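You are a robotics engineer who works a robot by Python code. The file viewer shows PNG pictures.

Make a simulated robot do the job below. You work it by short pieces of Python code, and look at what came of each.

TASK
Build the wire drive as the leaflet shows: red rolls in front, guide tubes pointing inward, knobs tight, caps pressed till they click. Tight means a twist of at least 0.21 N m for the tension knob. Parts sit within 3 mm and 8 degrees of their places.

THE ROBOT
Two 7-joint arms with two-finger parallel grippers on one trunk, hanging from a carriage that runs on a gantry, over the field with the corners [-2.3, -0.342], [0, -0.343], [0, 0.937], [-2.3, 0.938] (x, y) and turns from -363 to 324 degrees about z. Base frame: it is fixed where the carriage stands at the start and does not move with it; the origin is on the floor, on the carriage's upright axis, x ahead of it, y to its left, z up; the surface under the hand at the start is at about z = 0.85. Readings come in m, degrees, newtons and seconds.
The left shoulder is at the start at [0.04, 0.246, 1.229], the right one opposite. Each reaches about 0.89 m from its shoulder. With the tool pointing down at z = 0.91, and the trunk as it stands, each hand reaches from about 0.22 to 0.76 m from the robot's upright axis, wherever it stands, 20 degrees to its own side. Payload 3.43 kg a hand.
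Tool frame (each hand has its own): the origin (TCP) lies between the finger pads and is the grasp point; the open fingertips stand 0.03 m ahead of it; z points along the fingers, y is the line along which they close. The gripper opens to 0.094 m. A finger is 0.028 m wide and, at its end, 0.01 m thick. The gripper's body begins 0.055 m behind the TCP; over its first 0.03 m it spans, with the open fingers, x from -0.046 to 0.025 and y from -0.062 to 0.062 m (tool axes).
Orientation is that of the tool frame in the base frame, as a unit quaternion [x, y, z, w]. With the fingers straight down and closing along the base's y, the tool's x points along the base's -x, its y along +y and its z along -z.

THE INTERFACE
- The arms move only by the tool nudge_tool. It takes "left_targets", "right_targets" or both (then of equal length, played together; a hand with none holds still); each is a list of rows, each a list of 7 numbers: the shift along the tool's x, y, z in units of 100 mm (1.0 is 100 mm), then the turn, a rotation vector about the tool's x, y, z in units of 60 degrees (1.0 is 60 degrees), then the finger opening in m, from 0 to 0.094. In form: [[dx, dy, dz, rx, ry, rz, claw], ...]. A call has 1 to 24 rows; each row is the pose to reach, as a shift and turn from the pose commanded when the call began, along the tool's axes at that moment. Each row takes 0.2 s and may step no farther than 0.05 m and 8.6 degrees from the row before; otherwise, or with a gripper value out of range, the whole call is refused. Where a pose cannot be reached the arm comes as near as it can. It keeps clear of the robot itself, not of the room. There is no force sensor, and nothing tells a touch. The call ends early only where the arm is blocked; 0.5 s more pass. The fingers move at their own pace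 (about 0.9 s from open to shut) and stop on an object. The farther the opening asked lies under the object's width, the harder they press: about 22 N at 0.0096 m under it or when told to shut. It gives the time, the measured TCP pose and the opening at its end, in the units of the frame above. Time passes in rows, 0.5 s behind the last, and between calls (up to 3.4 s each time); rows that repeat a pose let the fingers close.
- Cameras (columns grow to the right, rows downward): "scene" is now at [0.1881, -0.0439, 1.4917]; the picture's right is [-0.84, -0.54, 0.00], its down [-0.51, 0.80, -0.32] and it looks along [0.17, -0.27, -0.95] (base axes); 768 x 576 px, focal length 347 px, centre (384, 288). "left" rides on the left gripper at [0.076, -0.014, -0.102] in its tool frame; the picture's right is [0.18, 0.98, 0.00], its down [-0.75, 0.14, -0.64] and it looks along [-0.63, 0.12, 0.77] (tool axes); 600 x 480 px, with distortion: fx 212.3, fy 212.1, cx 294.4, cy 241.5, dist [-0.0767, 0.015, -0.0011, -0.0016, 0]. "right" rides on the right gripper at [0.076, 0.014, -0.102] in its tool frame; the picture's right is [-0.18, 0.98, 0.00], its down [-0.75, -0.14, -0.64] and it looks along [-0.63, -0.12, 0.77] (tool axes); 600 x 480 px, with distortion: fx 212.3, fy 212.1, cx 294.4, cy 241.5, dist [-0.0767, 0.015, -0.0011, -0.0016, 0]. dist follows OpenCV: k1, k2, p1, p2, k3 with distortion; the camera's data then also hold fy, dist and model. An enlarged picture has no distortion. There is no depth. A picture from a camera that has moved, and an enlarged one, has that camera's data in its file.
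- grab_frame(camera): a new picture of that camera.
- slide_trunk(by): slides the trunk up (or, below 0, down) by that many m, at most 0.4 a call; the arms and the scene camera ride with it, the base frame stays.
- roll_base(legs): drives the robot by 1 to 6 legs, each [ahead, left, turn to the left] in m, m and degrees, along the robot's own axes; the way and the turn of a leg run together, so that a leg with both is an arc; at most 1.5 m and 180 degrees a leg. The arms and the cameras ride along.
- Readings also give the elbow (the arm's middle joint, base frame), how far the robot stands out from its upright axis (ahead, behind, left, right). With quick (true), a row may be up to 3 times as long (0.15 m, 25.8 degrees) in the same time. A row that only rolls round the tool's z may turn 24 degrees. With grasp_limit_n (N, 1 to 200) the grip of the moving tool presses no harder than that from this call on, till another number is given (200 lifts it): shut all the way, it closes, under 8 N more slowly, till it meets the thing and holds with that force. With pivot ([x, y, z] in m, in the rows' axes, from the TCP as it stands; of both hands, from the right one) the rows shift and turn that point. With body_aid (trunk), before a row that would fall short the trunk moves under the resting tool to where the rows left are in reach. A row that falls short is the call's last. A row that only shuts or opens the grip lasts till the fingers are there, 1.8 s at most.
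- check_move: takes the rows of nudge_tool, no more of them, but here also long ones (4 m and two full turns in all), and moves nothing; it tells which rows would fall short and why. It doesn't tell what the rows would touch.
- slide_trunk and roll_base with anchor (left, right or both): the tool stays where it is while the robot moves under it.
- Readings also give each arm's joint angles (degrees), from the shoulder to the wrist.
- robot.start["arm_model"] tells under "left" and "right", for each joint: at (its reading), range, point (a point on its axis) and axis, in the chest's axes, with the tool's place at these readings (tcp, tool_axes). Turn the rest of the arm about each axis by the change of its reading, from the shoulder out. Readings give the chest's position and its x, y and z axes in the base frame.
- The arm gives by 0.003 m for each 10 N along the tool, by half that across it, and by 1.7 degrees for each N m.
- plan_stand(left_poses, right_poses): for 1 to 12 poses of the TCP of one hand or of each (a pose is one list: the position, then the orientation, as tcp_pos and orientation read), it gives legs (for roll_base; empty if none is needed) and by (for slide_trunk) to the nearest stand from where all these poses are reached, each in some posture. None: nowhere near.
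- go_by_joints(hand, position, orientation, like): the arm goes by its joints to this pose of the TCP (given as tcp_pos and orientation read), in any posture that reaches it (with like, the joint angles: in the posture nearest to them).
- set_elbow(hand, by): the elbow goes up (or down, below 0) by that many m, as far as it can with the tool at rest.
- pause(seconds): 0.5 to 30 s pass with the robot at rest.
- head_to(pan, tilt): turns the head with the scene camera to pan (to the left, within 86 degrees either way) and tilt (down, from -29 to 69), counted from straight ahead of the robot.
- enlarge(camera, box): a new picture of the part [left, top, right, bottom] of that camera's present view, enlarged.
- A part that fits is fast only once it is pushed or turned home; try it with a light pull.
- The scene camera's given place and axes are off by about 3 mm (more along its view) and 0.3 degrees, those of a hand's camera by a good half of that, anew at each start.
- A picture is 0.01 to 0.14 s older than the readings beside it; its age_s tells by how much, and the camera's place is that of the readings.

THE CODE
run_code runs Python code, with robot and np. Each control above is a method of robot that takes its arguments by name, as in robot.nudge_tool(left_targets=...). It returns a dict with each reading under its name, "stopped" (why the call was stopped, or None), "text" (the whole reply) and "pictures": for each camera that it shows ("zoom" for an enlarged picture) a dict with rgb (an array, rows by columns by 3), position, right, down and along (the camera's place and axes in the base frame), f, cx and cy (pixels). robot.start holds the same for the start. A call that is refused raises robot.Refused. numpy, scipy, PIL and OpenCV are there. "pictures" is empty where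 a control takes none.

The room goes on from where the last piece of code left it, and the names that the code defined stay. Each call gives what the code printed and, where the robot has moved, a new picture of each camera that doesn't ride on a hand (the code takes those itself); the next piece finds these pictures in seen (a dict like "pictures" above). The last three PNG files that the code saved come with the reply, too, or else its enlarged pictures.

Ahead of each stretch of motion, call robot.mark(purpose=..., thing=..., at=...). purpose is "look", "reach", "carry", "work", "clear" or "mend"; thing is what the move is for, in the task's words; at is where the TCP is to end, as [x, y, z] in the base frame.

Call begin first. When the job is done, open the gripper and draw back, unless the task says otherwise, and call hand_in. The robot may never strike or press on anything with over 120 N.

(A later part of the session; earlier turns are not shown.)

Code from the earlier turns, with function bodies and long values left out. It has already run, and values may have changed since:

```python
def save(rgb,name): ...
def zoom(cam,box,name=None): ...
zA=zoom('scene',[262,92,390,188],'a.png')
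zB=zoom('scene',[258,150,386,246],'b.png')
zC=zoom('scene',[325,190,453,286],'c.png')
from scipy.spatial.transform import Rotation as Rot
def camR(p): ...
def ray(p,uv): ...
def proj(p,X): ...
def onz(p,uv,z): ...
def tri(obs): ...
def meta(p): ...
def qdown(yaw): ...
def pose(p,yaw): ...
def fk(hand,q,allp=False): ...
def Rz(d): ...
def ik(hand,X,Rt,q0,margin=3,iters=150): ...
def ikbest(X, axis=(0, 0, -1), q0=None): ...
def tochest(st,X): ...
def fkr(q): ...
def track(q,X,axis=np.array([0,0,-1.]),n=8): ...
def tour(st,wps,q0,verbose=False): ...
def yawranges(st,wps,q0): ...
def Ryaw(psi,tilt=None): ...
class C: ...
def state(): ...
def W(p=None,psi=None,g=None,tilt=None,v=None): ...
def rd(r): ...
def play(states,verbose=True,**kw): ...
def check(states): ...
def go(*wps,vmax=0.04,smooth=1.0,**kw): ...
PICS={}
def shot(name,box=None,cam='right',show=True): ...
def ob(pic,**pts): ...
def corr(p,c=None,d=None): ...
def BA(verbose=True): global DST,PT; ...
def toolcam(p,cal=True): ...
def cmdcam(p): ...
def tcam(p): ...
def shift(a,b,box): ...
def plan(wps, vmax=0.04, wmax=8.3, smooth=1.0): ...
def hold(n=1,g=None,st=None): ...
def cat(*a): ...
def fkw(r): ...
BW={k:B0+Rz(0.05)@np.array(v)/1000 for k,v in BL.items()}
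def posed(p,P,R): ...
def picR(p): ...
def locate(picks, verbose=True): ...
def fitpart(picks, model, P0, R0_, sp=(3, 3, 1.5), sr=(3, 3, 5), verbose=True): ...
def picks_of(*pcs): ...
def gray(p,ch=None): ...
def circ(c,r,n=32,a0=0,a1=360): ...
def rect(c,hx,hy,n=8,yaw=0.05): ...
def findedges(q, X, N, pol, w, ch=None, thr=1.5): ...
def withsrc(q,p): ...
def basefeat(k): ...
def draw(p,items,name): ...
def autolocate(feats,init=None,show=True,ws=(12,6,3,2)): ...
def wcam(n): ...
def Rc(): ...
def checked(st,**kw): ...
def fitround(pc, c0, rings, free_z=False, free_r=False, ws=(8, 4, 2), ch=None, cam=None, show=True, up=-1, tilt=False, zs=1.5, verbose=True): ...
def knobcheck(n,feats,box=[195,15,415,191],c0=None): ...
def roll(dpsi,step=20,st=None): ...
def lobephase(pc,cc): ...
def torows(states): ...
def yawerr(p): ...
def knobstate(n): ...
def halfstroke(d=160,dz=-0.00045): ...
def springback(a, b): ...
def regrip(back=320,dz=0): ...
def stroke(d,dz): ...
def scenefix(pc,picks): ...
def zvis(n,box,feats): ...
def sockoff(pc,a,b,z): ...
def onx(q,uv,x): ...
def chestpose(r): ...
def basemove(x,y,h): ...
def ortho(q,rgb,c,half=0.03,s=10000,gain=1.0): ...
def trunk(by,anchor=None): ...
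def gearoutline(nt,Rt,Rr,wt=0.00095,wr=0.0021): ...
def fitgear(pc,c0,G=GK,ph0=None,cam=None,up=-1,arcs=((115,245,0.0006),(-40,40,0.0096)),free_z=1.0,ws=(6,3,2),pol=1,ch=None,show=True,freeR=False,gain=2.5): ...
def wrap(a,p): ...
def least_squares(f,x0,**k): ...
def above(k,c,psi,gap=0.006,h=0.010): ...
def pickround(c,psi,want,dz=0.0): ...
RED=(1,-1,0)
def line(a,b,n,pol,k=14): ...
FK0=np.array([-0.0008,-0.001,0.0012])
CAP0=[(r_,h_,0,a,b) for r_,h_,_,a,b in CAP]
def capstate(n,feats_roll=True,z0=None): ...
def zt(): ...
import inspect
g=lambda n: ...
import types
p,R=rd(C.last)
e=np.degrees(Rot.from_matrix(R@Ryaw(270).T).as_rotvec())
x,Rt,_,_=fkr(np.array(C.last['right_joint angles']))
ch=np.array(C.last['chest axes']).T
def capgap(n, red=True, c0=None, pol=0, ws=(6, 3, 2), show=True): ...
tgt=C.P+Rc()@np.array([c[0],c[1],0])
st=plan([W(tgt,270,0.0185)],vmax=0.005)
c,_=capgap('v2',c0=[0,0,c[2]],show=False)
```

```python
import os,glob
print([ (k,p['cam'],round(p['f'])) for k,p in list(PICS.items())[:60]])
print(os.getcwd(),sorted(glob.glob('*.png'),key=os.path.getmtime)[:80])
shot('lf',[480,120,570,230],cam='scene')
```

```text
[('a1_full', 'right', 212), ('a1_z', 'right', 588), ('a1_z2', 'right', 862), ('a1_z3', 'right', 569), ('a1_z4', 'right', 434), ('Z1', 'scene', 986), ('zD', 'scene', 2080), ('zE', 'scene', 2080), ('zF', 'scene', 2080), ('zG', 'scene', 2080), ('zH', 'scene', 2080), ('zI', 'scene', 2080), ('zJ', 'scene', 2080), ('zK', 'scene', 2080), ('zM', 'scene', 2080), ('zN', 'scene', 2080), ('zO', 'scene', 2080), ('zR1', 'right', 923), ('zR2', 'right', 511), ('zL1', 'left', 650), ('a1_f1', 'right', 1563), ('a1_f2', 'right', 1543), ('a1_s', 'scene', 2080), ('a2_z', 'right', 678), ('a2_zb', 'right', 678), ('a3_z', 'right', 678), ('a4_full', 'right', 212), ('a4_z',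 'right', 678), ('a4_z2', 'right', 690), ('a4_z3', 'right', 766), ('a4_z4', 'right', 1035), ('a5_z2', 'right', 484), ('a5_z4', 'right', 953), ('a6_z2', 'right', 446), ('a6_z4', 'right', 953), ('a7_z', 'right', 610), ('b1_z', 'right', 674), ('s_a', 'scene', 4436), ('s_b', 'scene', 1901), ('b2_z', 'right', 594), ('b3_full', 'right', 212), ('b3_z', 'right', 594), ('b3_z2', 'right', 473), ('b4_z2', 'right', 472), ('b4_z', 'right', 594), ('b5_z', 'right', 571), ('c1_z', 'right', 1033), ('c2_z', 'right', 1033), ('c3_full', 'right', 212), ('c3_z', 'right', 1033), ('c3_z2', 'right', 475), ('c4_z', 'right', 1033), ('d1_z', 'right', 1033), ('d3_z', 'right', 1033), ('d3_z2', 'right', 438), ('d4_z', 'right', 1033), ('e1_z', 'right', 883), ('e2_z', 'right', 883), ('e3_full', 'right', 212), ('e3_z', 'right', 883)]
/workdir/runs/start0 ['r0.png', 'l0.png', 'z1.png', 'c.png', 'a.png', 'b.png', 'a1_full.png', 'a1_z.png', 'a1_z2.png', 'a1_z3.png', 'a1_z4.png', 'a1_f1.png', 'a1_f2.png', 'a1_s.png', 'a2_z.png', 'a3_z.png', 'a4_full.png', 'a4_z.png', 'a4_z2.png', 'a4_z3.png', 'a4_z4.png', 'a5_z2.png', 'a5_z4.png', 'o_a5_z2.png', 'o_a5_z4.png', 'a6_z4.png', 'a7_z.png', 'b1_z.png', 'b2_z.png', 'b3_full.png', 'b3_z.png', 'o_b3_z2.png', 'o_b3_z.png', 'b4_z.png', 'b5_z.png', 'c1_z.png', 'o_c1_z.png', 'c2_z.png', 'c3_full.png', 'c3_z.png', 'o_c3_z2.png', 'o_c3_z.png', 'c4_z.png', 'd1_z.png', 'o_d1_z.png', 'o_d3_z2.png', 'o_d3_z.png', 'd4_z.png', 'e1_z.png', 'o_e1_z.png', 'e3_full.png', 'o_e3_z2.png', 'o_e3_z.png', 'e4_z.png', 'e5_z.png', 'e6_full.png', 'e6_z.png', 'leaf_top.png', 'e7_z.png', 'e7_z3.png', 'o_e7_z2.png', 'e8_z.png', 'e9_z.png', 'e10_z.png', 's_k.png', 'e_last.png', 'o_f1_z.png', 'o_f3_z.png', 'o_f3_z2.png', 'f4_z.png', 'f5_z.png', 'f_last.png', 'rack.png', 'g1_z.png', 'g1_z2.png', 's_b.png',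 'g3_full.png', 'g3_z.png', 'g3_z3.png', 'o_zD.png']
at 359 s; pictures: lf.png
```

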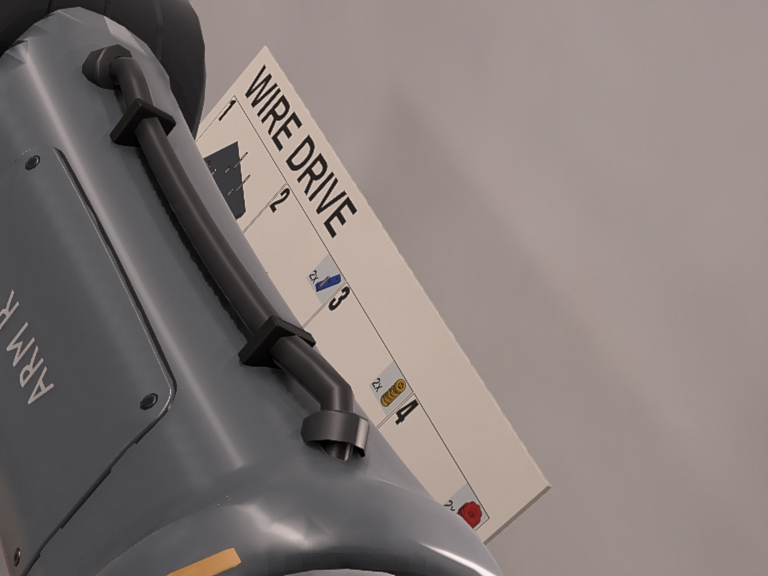

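```python
from PIL import Image, ImageDraw
ks=['Z1','zD','zE','zF','zG','zH','zI','zJ','zK','zM','zN','zO','zR1','zR2','zL1']
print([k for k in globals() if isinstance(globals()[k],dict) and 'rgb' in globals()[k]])
print([f for f in sorted(glob.glob('*.png'),key=os.path.getmtime) if 'leaf' in f or 'lf' in f or f.startswith('L')])
M=Image.new('RGB',(5*300,3*225))
for i,k in enumerate(ks):
    im=Image.fromarray(PICS[k]['rgb'].astype(np.uint8)).resize((300,225));ImageDraw.Draw(im).text((5,5),k,fill=(255,255,0));M.paste(im,((i%5)*300,(i//5)*225))
M.save('mont.png')
shot('lf2',[440,275,520,345],show=True)
```

```text
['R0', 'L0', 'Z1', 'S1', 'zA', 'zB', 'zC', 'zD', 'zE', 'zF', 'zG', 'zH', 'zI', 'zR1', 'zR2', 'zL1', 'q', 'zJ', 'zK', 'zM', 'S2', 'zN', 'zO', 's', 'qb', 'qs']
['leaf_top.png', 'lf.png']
at 359 s; pictures: mont.png, lf2.png
```

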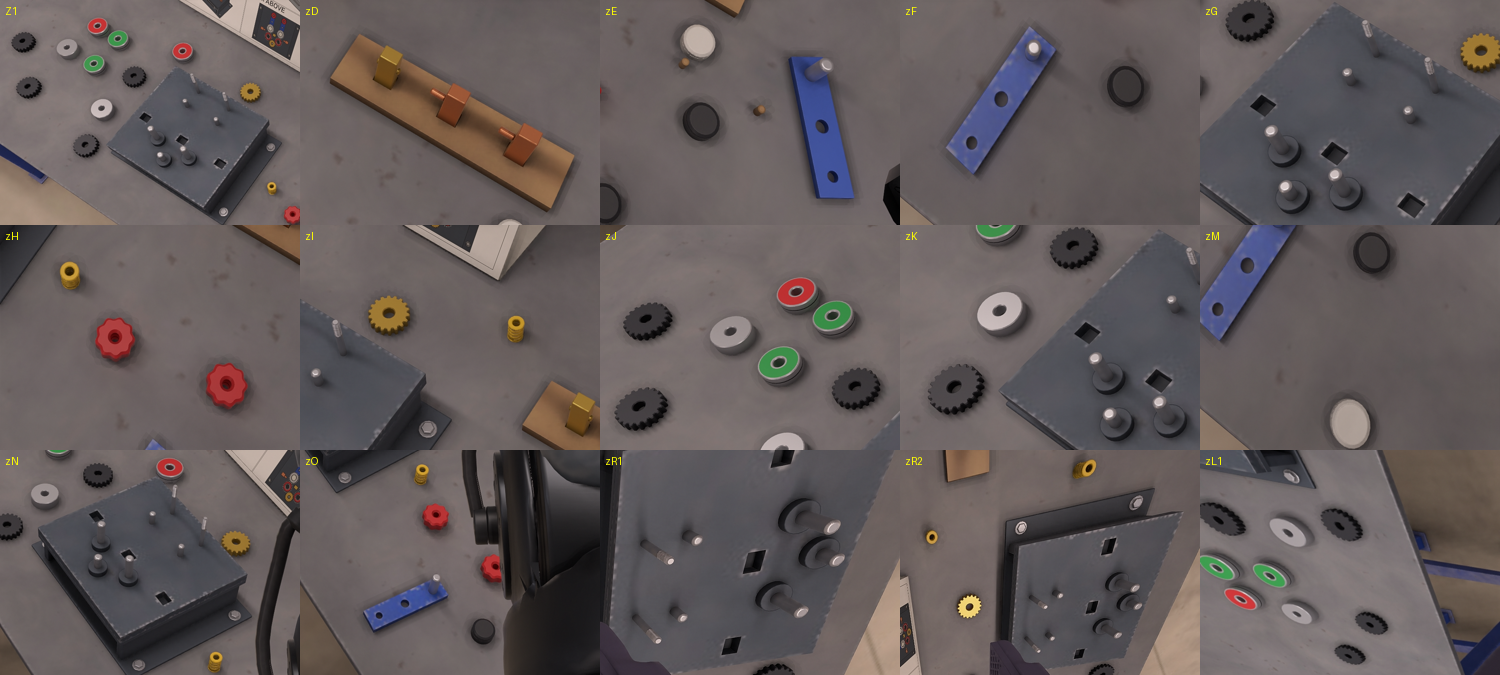

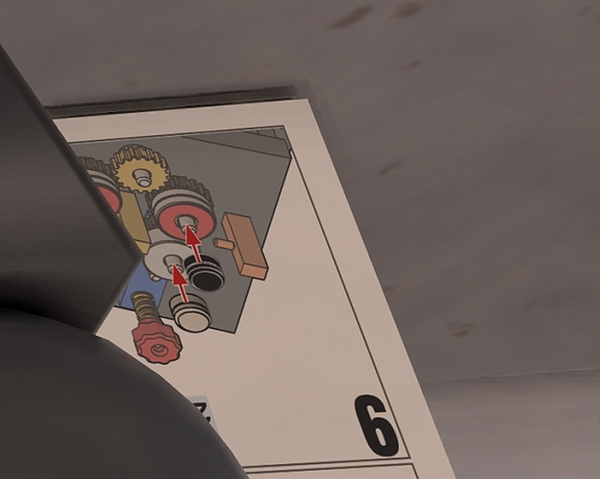

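```python
save(np.hstack([zA['rgb'],zB['rgb']]),'cmp.png');save(zC['rgb'],'cmp2.png')
print([(z['f'],z['position']) for z in (zA,zB,zC)])
shot('lf3',[448,296,484,330],show=False);save(g('lf3'),'lf3.png')
```

```text
[(2079.6, array([ 0.1992, -0.0604,  1.5098])), (2079.6, array([ 0.1992, -0.0604,  1.5098])), (2079.6, array([ 0.1992, -0.0604,  1.5098]))]
at 359 s; pictures: cmp.png, cmp2.png, lf3.png
```

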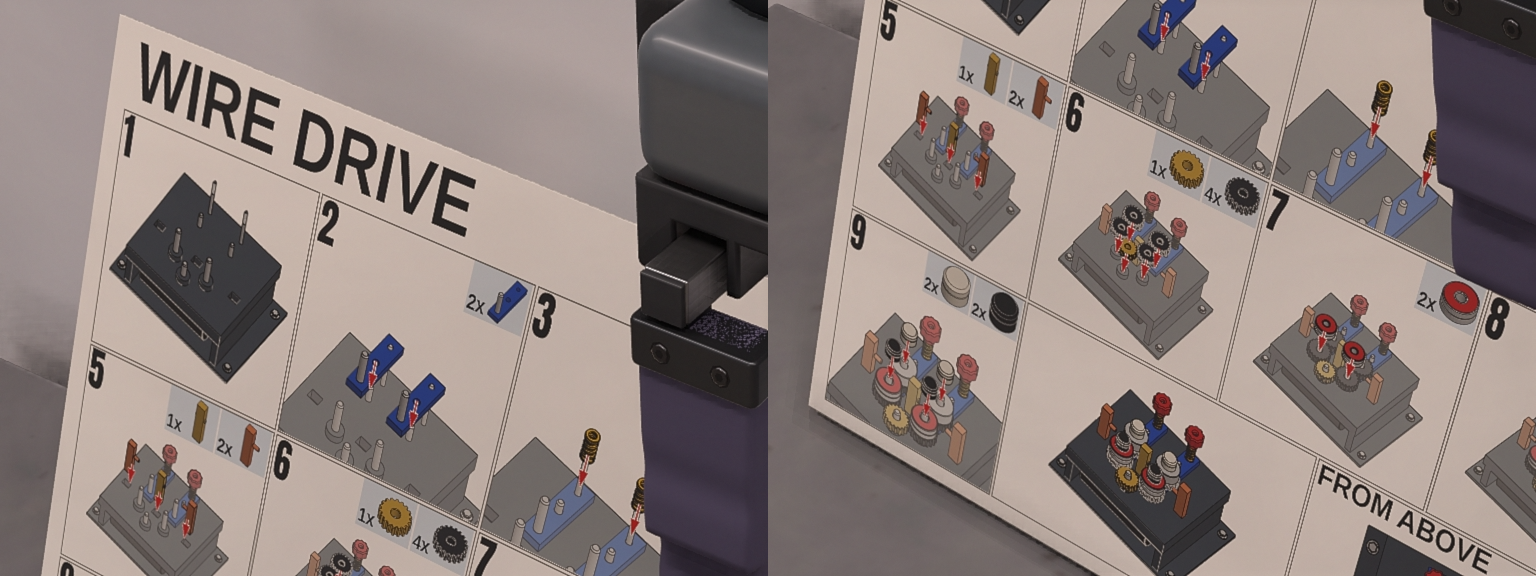

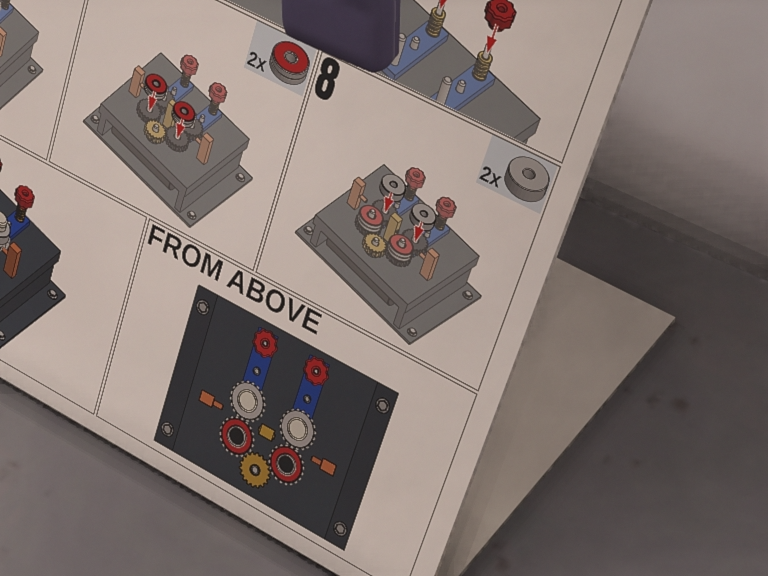

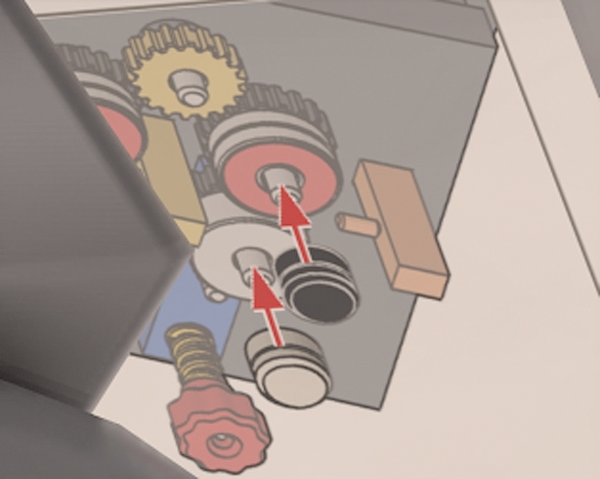

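```python
import cv2
a=zB['rgb'][385:525,320:450].astype(np.uint8)
a=cv2.resize(a,None,fx=8,fy=8,interpolation=cv2.INTER_LANCZOS4)
save(np.clip((a/255.)**0.7*255*1.1,0,255),'fin.png')
a=zB['rgb'][260:450,60:260].astype(np.uint8)
a=cv2.resize(a,None,fx=5,fy=5,interpolation=cv2.INTER_LANCZOS4)
save(np.clip((a/255.)**0.7*255*1.1,0,255),'fin9.png')
```

```text
at 359 s; pictures: fin.png, fin9.png
```

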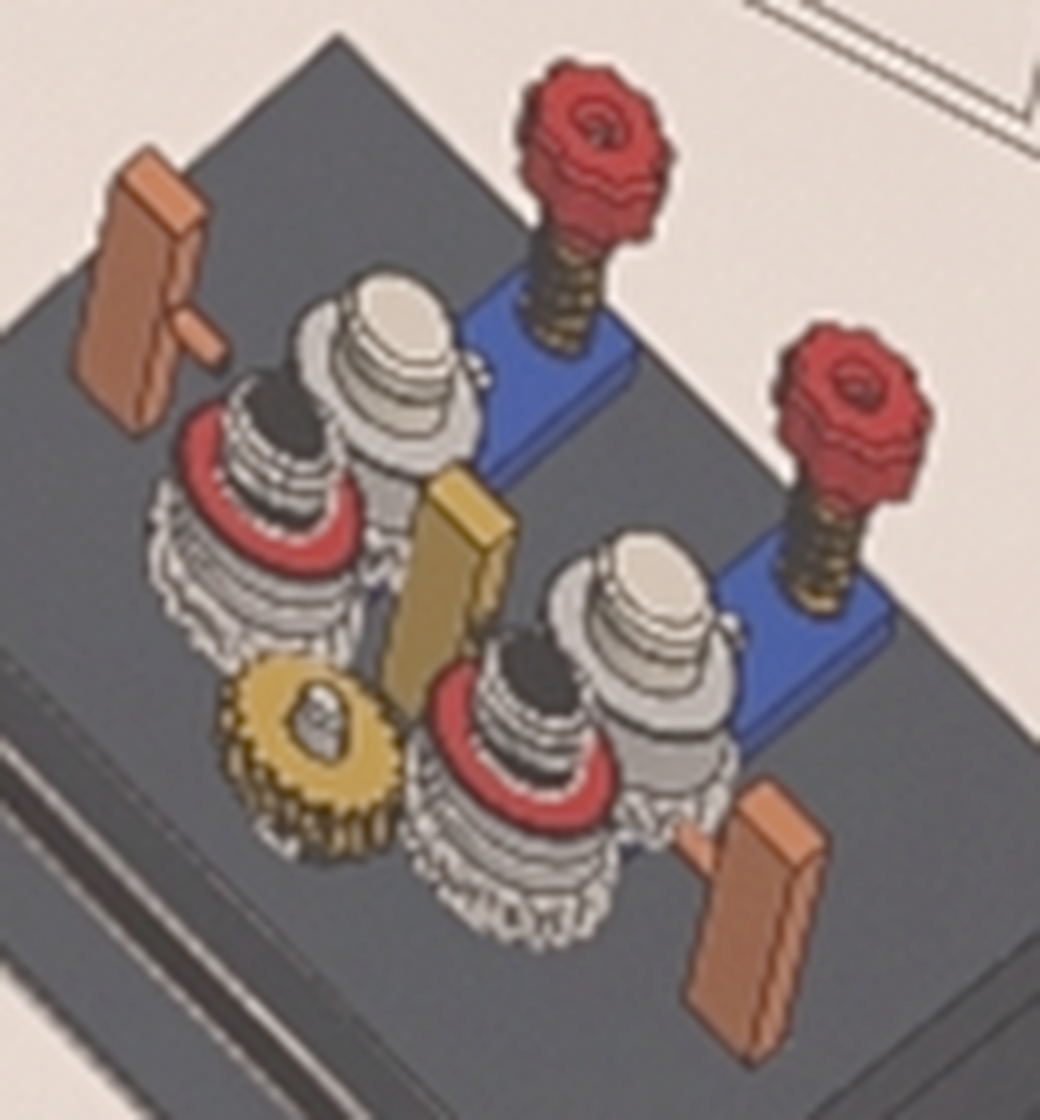

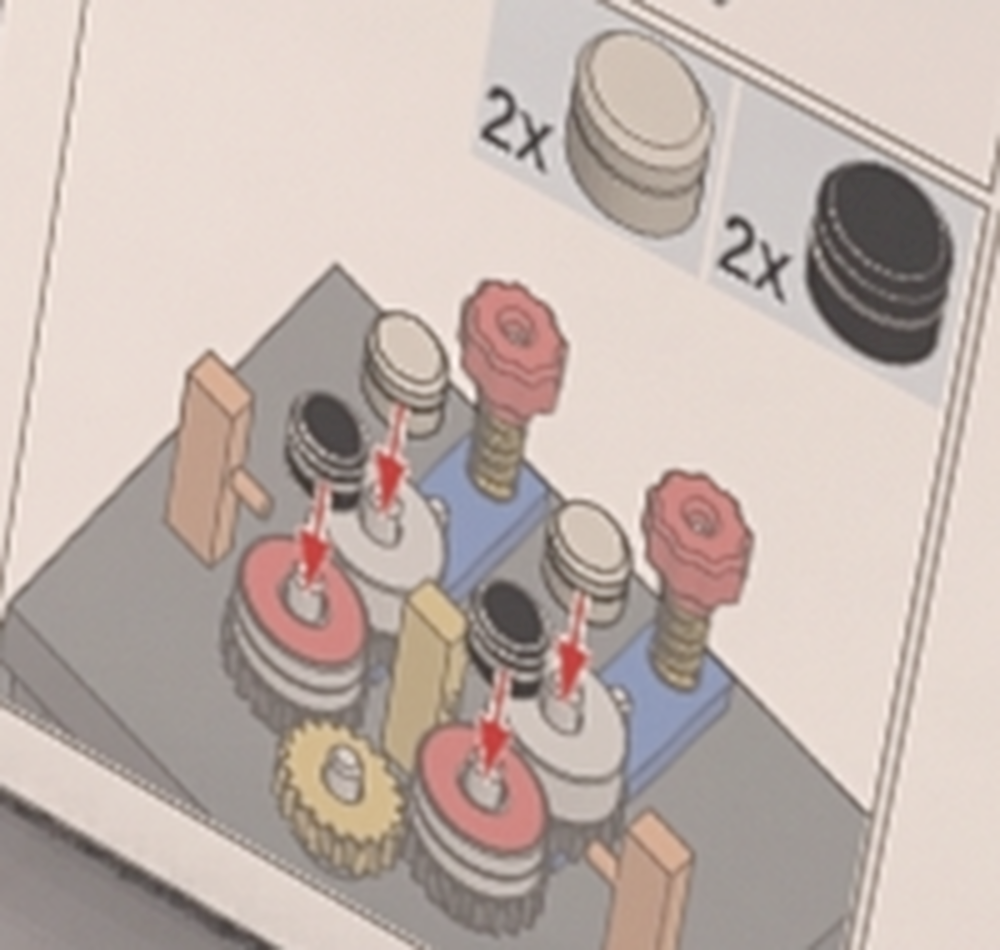

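```python
a=zB['rgb'][385:525,320:450].astype(np.uint8)
A8=cv2.resize(a,None,fx=8,fy=8,interpolation=cv2.INTER_CUBIC).astype(float)
def blob(mask,seed):
    n,l=cv2.connectedComponents(mask.astype(np.uint8));m=l==l[seed[1],seed[0]];ys,xs=np.nonzero(m);return np.array([xs.mean(),ys.mean()]),m.sum(),np.cov(xs,ys)
G=A8.mean(2)
for s in [(660,577),(405,320)]:
    v=G[s[1],s[0]]
    for fr in (0.9,0.85): print('white',v,fr,blob(G>v*fr,s)[:2])
for s in [(540,678),(287,418)]:
    v=G[s[1],s[0]]
    for d in (15,25): print('black',v,d,blob(G<v+d,s)[:2])
im=np.clip((A8/255.)**0.7*280,0,255).astype(np.uint8)
for nm,(x0,y0) in dict(fa=(400,500),fb=(150,240)).items():
    b=cv2.resize(im[y0:y0+360,x0:x0+360],None,fx=3,fy=3,interpolation=cv2.INTER_CUBIC).copy()
    for k in range(0,360,20):
        cv2.line(b,(k*3,0),(k*3,10),(0,255,0));cv2.putText(b,str(x0+k),(k*3,25),0,0.4,(0,255,0));cv2.line(b,(0,k*3),(10,k*3),(0,255,0));cv2.putText(b,str(y0+k),(12,k*3+4),0,0.4,(0,255,0))
    save(b,nm+'.png')
```

```text
white 154.0 0.9 (array([658.1363, 576.6132]), np.int64(4922))
white 154.0 0.85 (array([658.307 , 576.8472]), np.int64(5118))
white 155.33333333333334 0.9 (array([404.2049, 318.1695]), np.int64(4831))
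white 155.33333333333334 0.85 (array([404.2244, 318.0889]), np.int64(5004))
black 36.666666666666664 15 (array([445.0502, 451.2105]), np.int64(46583))
black 36.666666666666664 25 (array([513.7282, 674.9088]), np.int64(525901))
black 37.333333333333336 15 (array([295.5574, 386.1743]), np.int64(6631))
black 37.333333333333336 25 (array([514.0729, 673.7064]), np.int64(529391))
at 359 s; pictures: fa.png, fb.png
```

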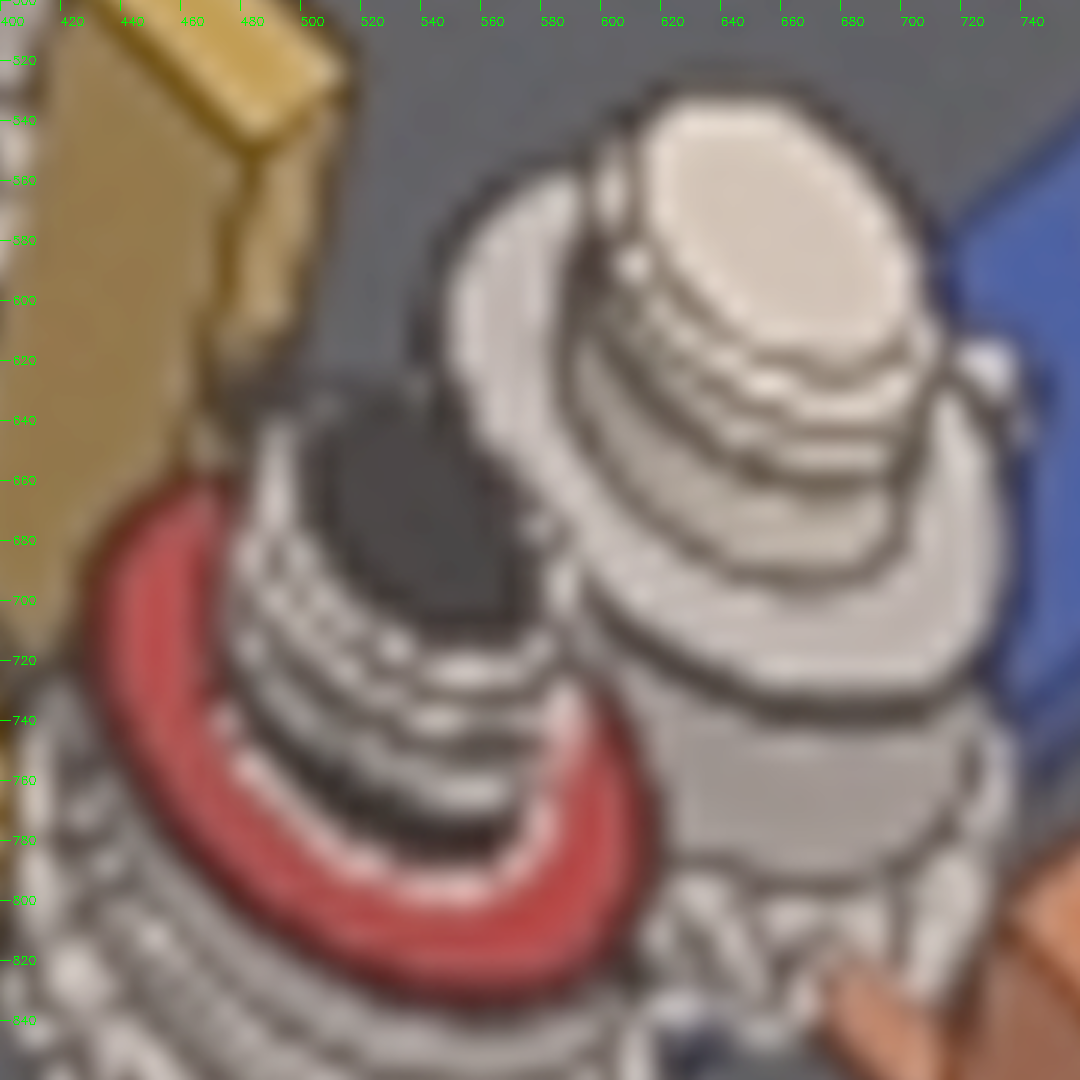

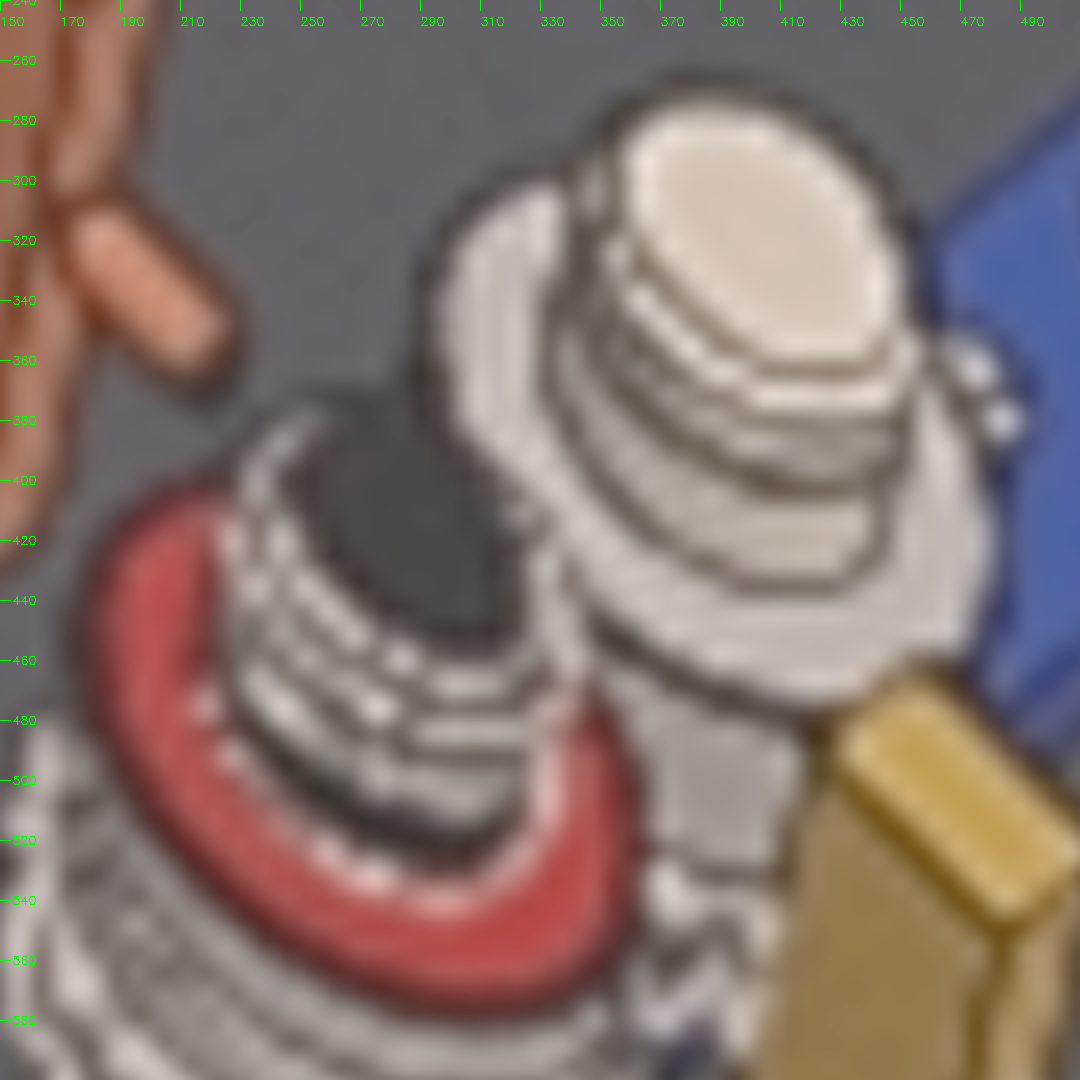

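```python
robot.mark(purpose='mend',thing='black cap on the left front shaft (lift clear to press it again)',at=[0.5333,-0.1684,1.001])
checked(plan([W(C.P+[0,0,0.006],270,0.0,v=0.003),W([0.5333,-0.1678,1.001],v=0.008)]))
zt()
shot('w1',[240,150,350,238],show=False);shot('w1b',[170,120,380,288],show=False);shot('w1s',[370,234,400,264],cam='scene',show=False)
c=fitround('w1',[0.0015,0.0003,0.017],[(.012,0.0132,0,-55,40),(.012,0.002,0,140,235),(.010,0.0,0,-60,300)],free_z=True,zs=1.0,ws=(6,3,2),tilt=True,free_r=True)
save(g('w1b'),'w1b.png');save(g('w1s'),'w1s.png')
```

```text
t 360.1 rows 5 cmd [ 0.5333 -0.1678  1.001 ] 270.0 err mm [-0.2 -1.2  0.2] deg [ 0.57 -0.08  0.16] gap 0.0227 q [ -39.   98.  -15.   56.  -42.   33. -120.] trunk 1.4011
cmd z 1.001 give mm -0.9 tool z 1.0001 tips above deck 56.5
centre [6.92 1.24 8.27] tilt [-0.6 -2.1] r [np.float64(11.28), np.float64(10.78), np.float64(9.05)] med px 0.25 n 138
at 360 s; pictures: scene, o_w1.png, w1b.png, w1s.png
```

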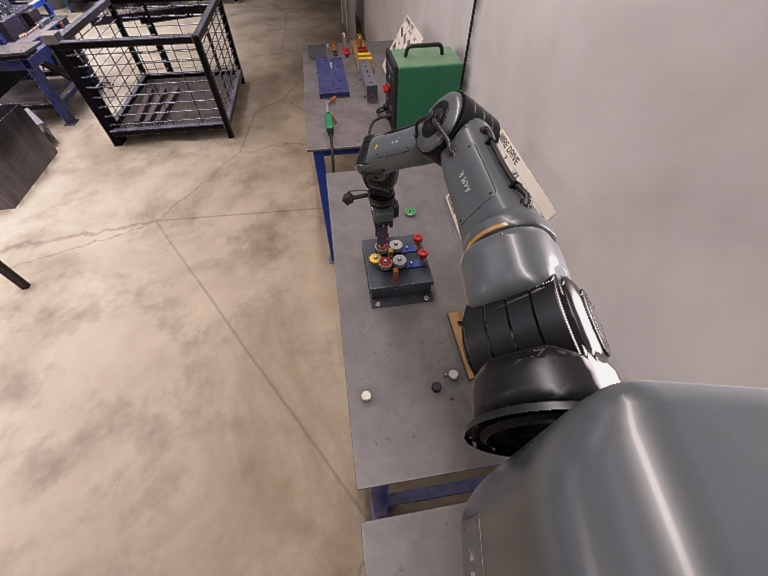

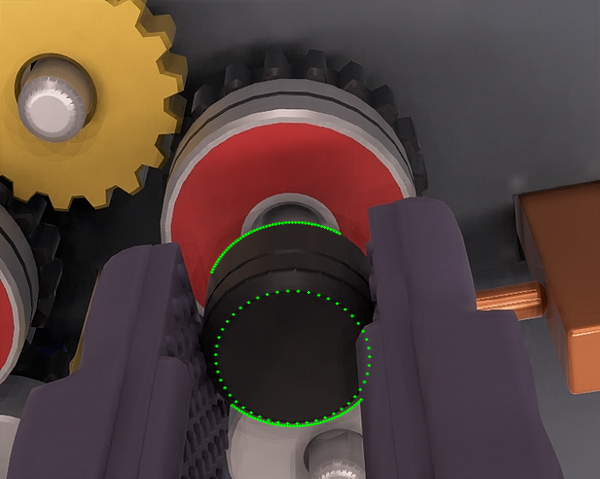

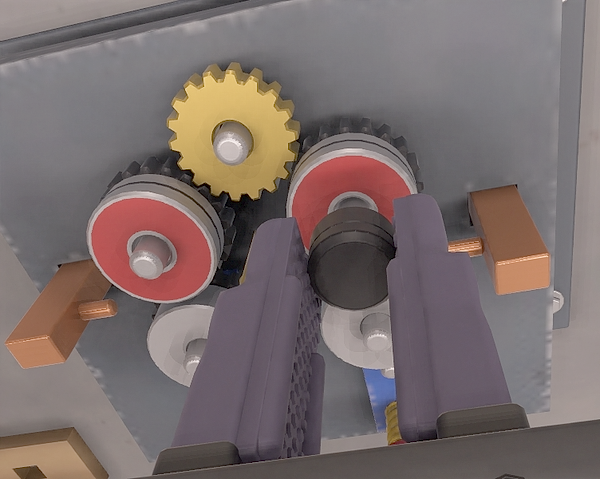

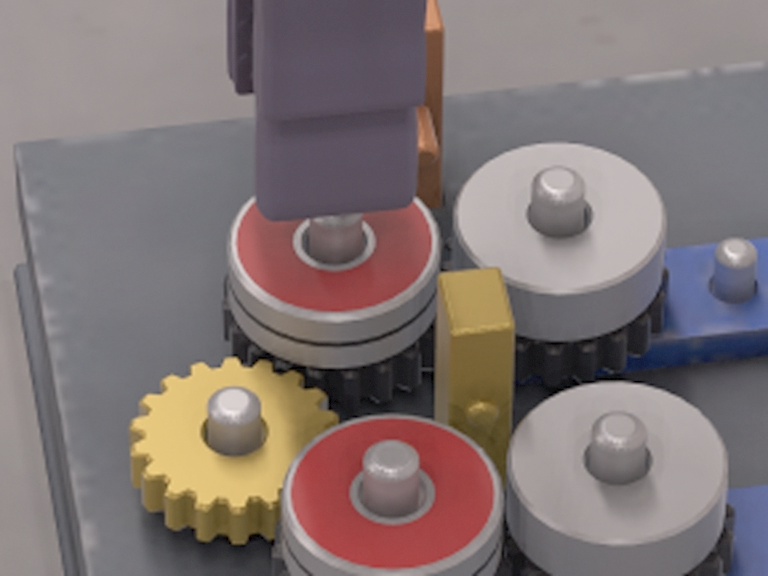

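```python
c=fitround('w1',[0.0012,0.0003,0.018],[(.012,0.0132,0,-55,40),(.012,0.002,0,140,235)],free_z=True,zs=0.3,ws=(4,2),show=False)
c2=fitround('w1',[0.0012,0.0003,0.018],[(.012,0.0132,0,-55,40),(.012,0.002,0,140,235),(.012,0.002,0,-55,40),(.010,0.0,0,-55,40)],free_z=True,zs=0.3,ws=(3,2),tilt=True,show=True)
shot('w1c',[190,150,270,230],show=False);shot('w1d',[260,190,340,254],show=False)
P,R=locate({'w1b':{'mot':(230,150),'shR':(145,266),'pinL':(378,342)}})
P,R=autolocate({'w1c':['mot','shR'],'w1d':['pinL']},init=P-C.P,ws=(6,3,2))
print('cap axis - pin',np.round((P+R@c-BW['shL'])*1000,2),'tool',P)
```

```text
centre [ 1.7   0.38 16.88] tilt [-0. -0.] r [np.float64(12.0), np.float64(12.0)] med px 0.39 n 94
centre [ 1.34  0.32 17.17] tilt [-0.6  1.7] r [np.float64(12.0), np.float64(12.0), np.float64(12.0), np.float64(10.0)] med px 0.27 n 190
tool-cmd mm [ 0.54 -2.94  0.05] rot vs cmd deg [ 0.74 -0.03 -0.06] res px [0.6 0.8 0.1]
tool-cmd mm [ 0.54 -3.19 -0.48] rot vs cmd [ 0.74 -0.03  0.19] n 56 med px 0.86
cap axis - pin [ 0.94  2.6  28.56] tool [ 0.5338 -0.171   1.0005]
at 360 s; pictures: o_w1.png, o_w1c.png, o_w1d.png
```

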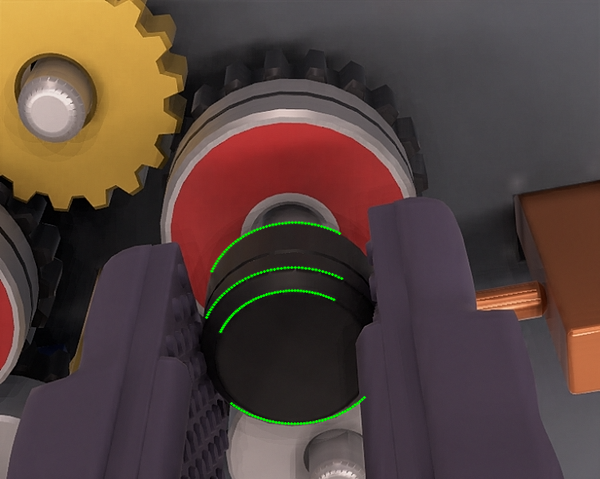

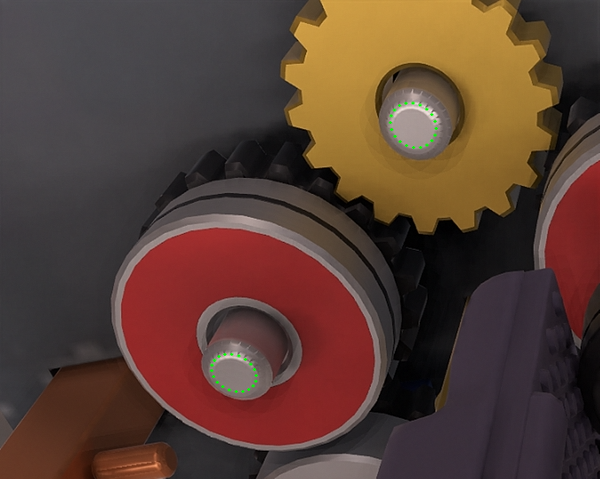

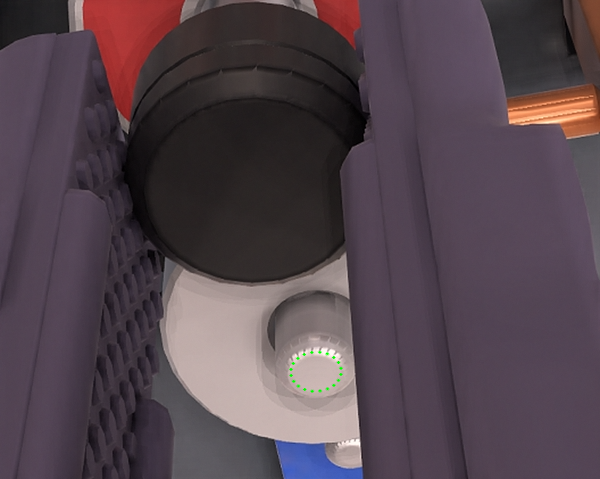

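```python
c=np.array([0.00135,0.0003,0.0176])
def rot_fk(r):
    x,Rt,_,_=fkr(np.array(r['right_joint angles']));ch=np.array(r['chest axes']).T
    return np.degrees(Rot.from_matrix(ch@Rt@Ryaw(C.psi).T).as_rotvec())
print('fk rot',rot_fk(C.last),'fk-cmd',fkw(C.last)-C.P)
d=P+R@c-BW['shL'];print(d)
robot.mark(purpose='carry',thing='black cap to the left front shaft',at=[0.5325,-0.1698,0.989])
checked(plan([W(C.P+[-d[0],-d[1],-0.012])],vmax=0.005))
print('fk rot',rot_fk(C.last),'fk-cmd',fkw(C.last)-C.P)
shot('w2',[240,150,350,238],show=False);shot('w2c',[180,150,270,235],show=False);shot('w2s',[370,234,400,264],cam='scene',show=False)
P,R=autolocate({'w2c':['mot','shR']},init=np.array([0.0005,-0.003,0]),ws=(12,6,3,2))
print('cap axis - pin',np.round((P+R@c-BW['shL'])*1000,2),'tool',P)
save(g('w2'),'w2.png');save(g('w2s'),'w2s.png')
```

```text
fk rot [0.5534 0.0774 0.0246] fk-cmd [-0.0009 -0.0017 -0.001 ]
[0.0009 0.0023 0.0278]
t 361.3 rows 4 cmd [ 0.5324 -0.1701  0.989 ] 270.0 err mm [-0.1 -1.6  1.1] deg [ 0.49 -0.16  0.16] gap 0.0227 q [ -46.   98.  -11.   56.  -39.   34. -118.] trunk 1.4011
fk rot [ 0.5068 -0.0555  0.0794] fk-cmd [-0.0001 -0.0018 -0.0001]
tool-cmd mm [-0.66 -4.71 -3.35] rot vs cmd [ 0.62 -0.06  0.05] n 34 med px 0.97
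cap axis - pin [-1.19 -1.55 12.96] tool [ 0.5318 -0.1748  0.9856]
at 361 s; pictures: scene, o_w2c.png, w2.png, w2s.png
```

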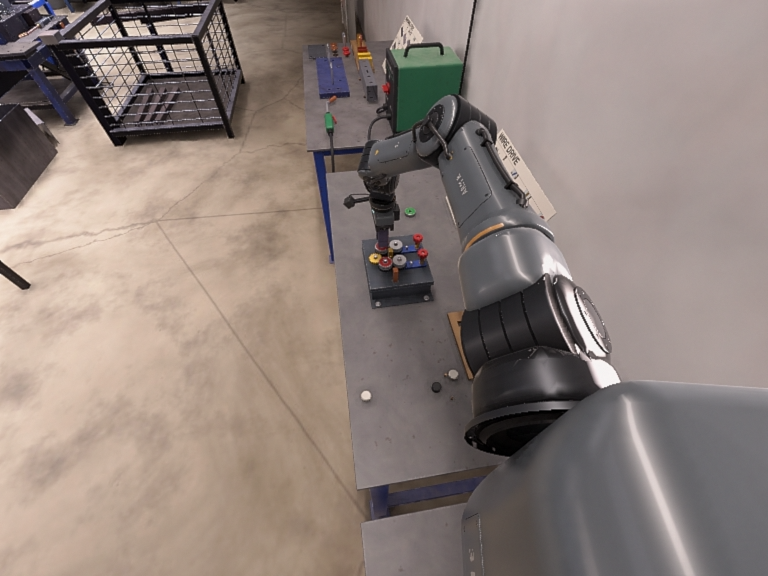

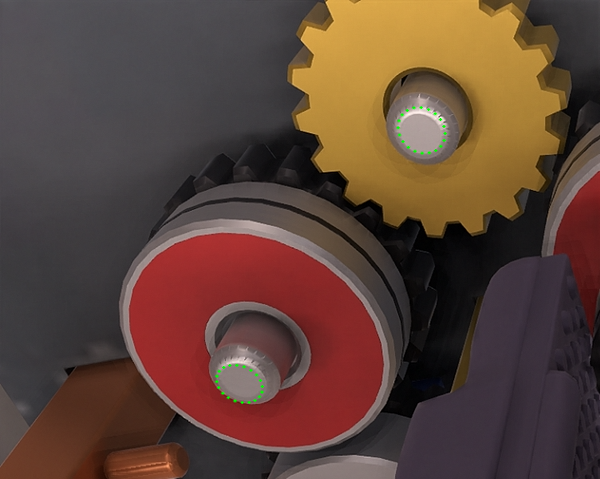

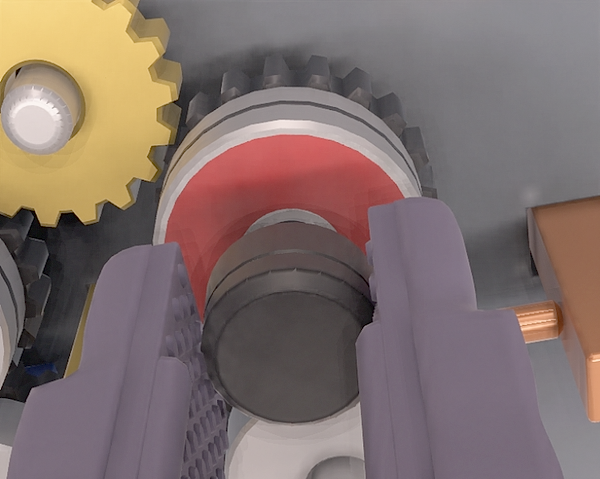

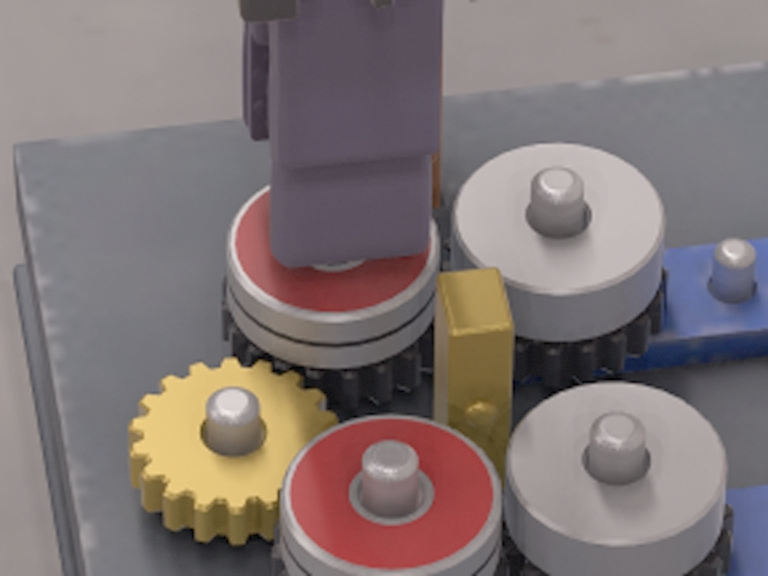

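```python
def Rfk(r):
    x,Rt,_,_=fkr(np.array(r['right_joint angles']));return np.array(r['chest axes']).T@Rt
def locxy(feats,z,R,init,ws=(10,5,3,2),show=True):
    x=np.array(init[:2])*1000
    for w in ws:
        M=[]
        for pc,ks in feats.items():
            q=withsrc(posed(PICS[pc],np.r_[x/1000,z],R),PICS[pc])
            for k in ks:
                X,N,pol,ch=(basefeat(k)+(None,)) if isinstance(k,str) else k
                e,n,ok=findedges(q,X,N,pol,w,ch);M.append((pc,X[ok],e[ok],n[ok]))
        o=least_squares(lambda x:np.concatenate([((proj(posed(PICS[pc],np.r_[x/1000,z],R),X)-e)*n).sum(1)*0.5 for pc,X,e,n in M if len(X)]),x,loss='cauchy',f_scale=max(0.5,w/5));x=o.x
    P=np.r_[x/1000,z]
    if show:
        for pc,ks in feats.items():
            q=posed(PICS[pc],P,R);draw(PICS[pc],[(proj(q,(basefeat(k) if isinstance(k,str) else k)[0]),(0,255,0)) for k in ks],'o_'+pc)
    return P
def ring(k,a0,a1,z=0.031): return circ(np.r_[BW[k][:2],0.9141+z],.0182,40,a0,a1)+(-1,RED)
R=Rfk(C.last);z=C.P[2]+0.0003
for fe in ({'w2c':['mot']},{'w2c':['shR']},{'w2':['mot']},{'w2':[ring('shL',60,190)]},{'w2c':[ring('shR',0,360)]}):
    P=locxy(fe,z,R,C.P+[0.0003,-0.0028,0],show=False);print([ (k,[v if isinstance(v,str) else 'ring' for v in vs]) for k,vs in fe.items()],'cap-pin',np.round((P+R@c-BW['shL'])*1000,2))
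R1=Ryaw(270,[0.1,0.1,0])
for n,z in (('v1',0.9795),('v2',0.9795),('t4',0.9825)):
    cc=c if n=='v2' else fitround(n,[0,0,0.0176 if n=='v1' else 0.0206],[(.012,0.0132,0,-55,40),(.012,0.002,0,140,235)],ws=(8,4,2),show=False)
    for fe in ({n:['mot']},{n:[ring('shL',60,190)]}):
        P=locxy(fe,z,R1,[0.533,-0.1725,0],ws=(14,7,3,2),show=False);print(n,'cap-pin',np.round((P+R1@cc-BW['shL'])*1000,2))
```

```text
[('w2c', ['mot'])] cap-pin [ 0.03 -0.22 16.61]
[('w2c', ['shR'])] cap-pin [ 0.24 -0.46 16.61]
[('w2', ['mot'])] cap-pin [ 0.06 -0.39 16.61]
[('w2', ['ring'])] cap-pin [ 0.47 -0.28 16.61]
[('w2c', ['ring'])] cap-pin [ 1.14  0.31 16.61]
centre [ 1.34  0.23 17.6 ] tilt [0. 0.] r [np.float64(12.0), np.float64(12.0)] med px 0.45 n 82
v1 cap-pin [-0.29  0.08  6.8 ]
v1 cap-pin [0.87 0.29 6.8 ]
v2 cap-pin [-0.42  0.15  6.8 ]
v2 cap-pin [0.68 0.35 6.8 ]
centre [-0.85  0.29 20.6 ] tilt [-0.  0.] r [np.float64(12.0), np.float64(12.0)] med px 0.45 n 72
t4 cap-pin [-0.33 -0.1   6.8 ]
t4 cap-pin [0.68 0.3  6.8 ]
at 361 s; pictures: none, as the robot has not moved
```

```python
robot.mark(purpose='work',thing='black cap on the left front shaft (press home)',at=[0.5324,-0.1699,0.977])
st=plan([W([0.5324,-0.1699,0.9748])],vmax=0.003)
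checked(cat(st,hold(1,0.0,st)));zt()
print('fk rot',rot_fk(C.last),'fk-cmd',fkw(C.last)-C.P)
shot('w3',[240,150,350,238],show=False);capgap('w3',c0=c,ws=(10,5,2))
```

```text
t 362.8 rows 7 cmd [ 0.5324 -0.1699  0.9748] 270.0 err mm [ 0.3 -0.7  4.8] deg [ 0.24 -0.08  0.16] gap 0.0227 q [ -55.  100.   -6.   56.  -34.   35. -114.] trunk 1.4013
cmd z 0.9748 give mm 3.8 tool z 0.9786 tips above deck 35.0
fk rot [ 0.2155 -0.0564  0.0022] fk-cmd [-0.0001 -0.0009  0.0039]
w3 cap in tool [ 0.9  0.1 18.3] cap top above roll face 16.2
at 363 s; pictures: scene, o_w3.png
```

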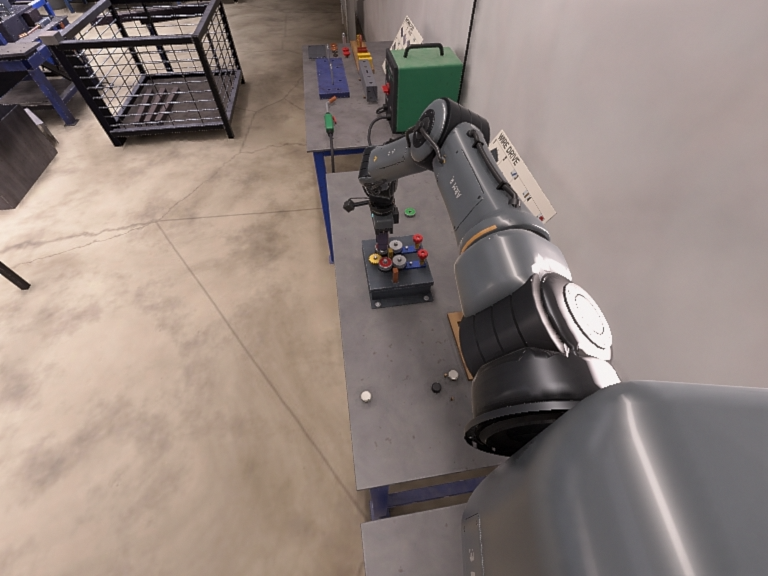

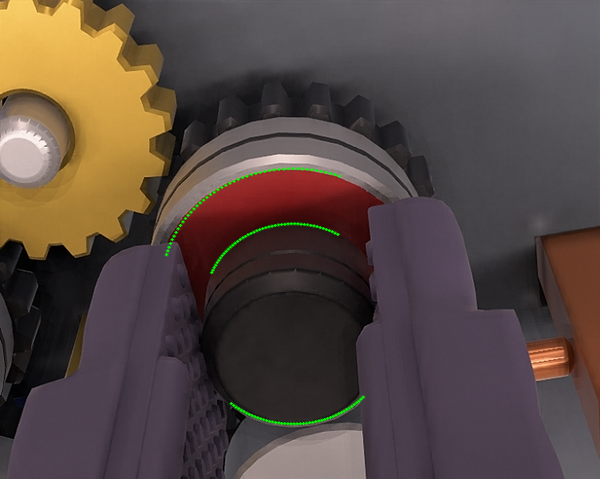

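```python
fitround('u7',[0,0.003,0.029],[(.012,0.0132,0,-75,-5),(.012,0.002,0,175,290),(.012,0.002,0,-75,-5)],free_z=True,zs=3,ws=(14,8,4,2))
p=PICS['u7'];q=tcam(p)
# model finger tips: inner faces at +-gap/2, tip at z=0.030
L=[]
for s in (-1,1):
    y0=s*0.00715;y1=s*(0.00715+0.0105)
    pts=np.array([[0.014,y0,z] for z in np.linspace(0.01,0.03,15)]+[[x,y0,0.03] for x in np.linspace(-0.014,0.014,15)]+[[0.014,y,0.03] for y in np.linspace(y0,y1,8)])
    L.append((proj(q,pts),(255,255,0)))
draw(p,L,'f_u7')
p=PICS['v1'];q=tcam(p);L=[]
for s in (-1,1):
    y0=s*0.02;y1=s*(0.02+0.0105)
    pts=np.array([[0.014,y0,z] for z in np.linspace(0.01,0.03,15)]+[[x,y0,0.03] for x in np.linspace(-0.014,0.014,15)]+[[0.014,y,0.03] for y in np.linspace(y0,y1,8)])
    L.append((proj(q,pts),(255,255,0)))
draw(p,L,'f_v1')
```

```text
centre [17.08  8.97 -2.97] tilt [-0. -0.] r [np.float64(12.0), np.float64(12.0), np.float64(12.0)] med px 0.98 n 65
at 363 s; pictures: o_u7.png, f_u7.png, f_v1.png
```

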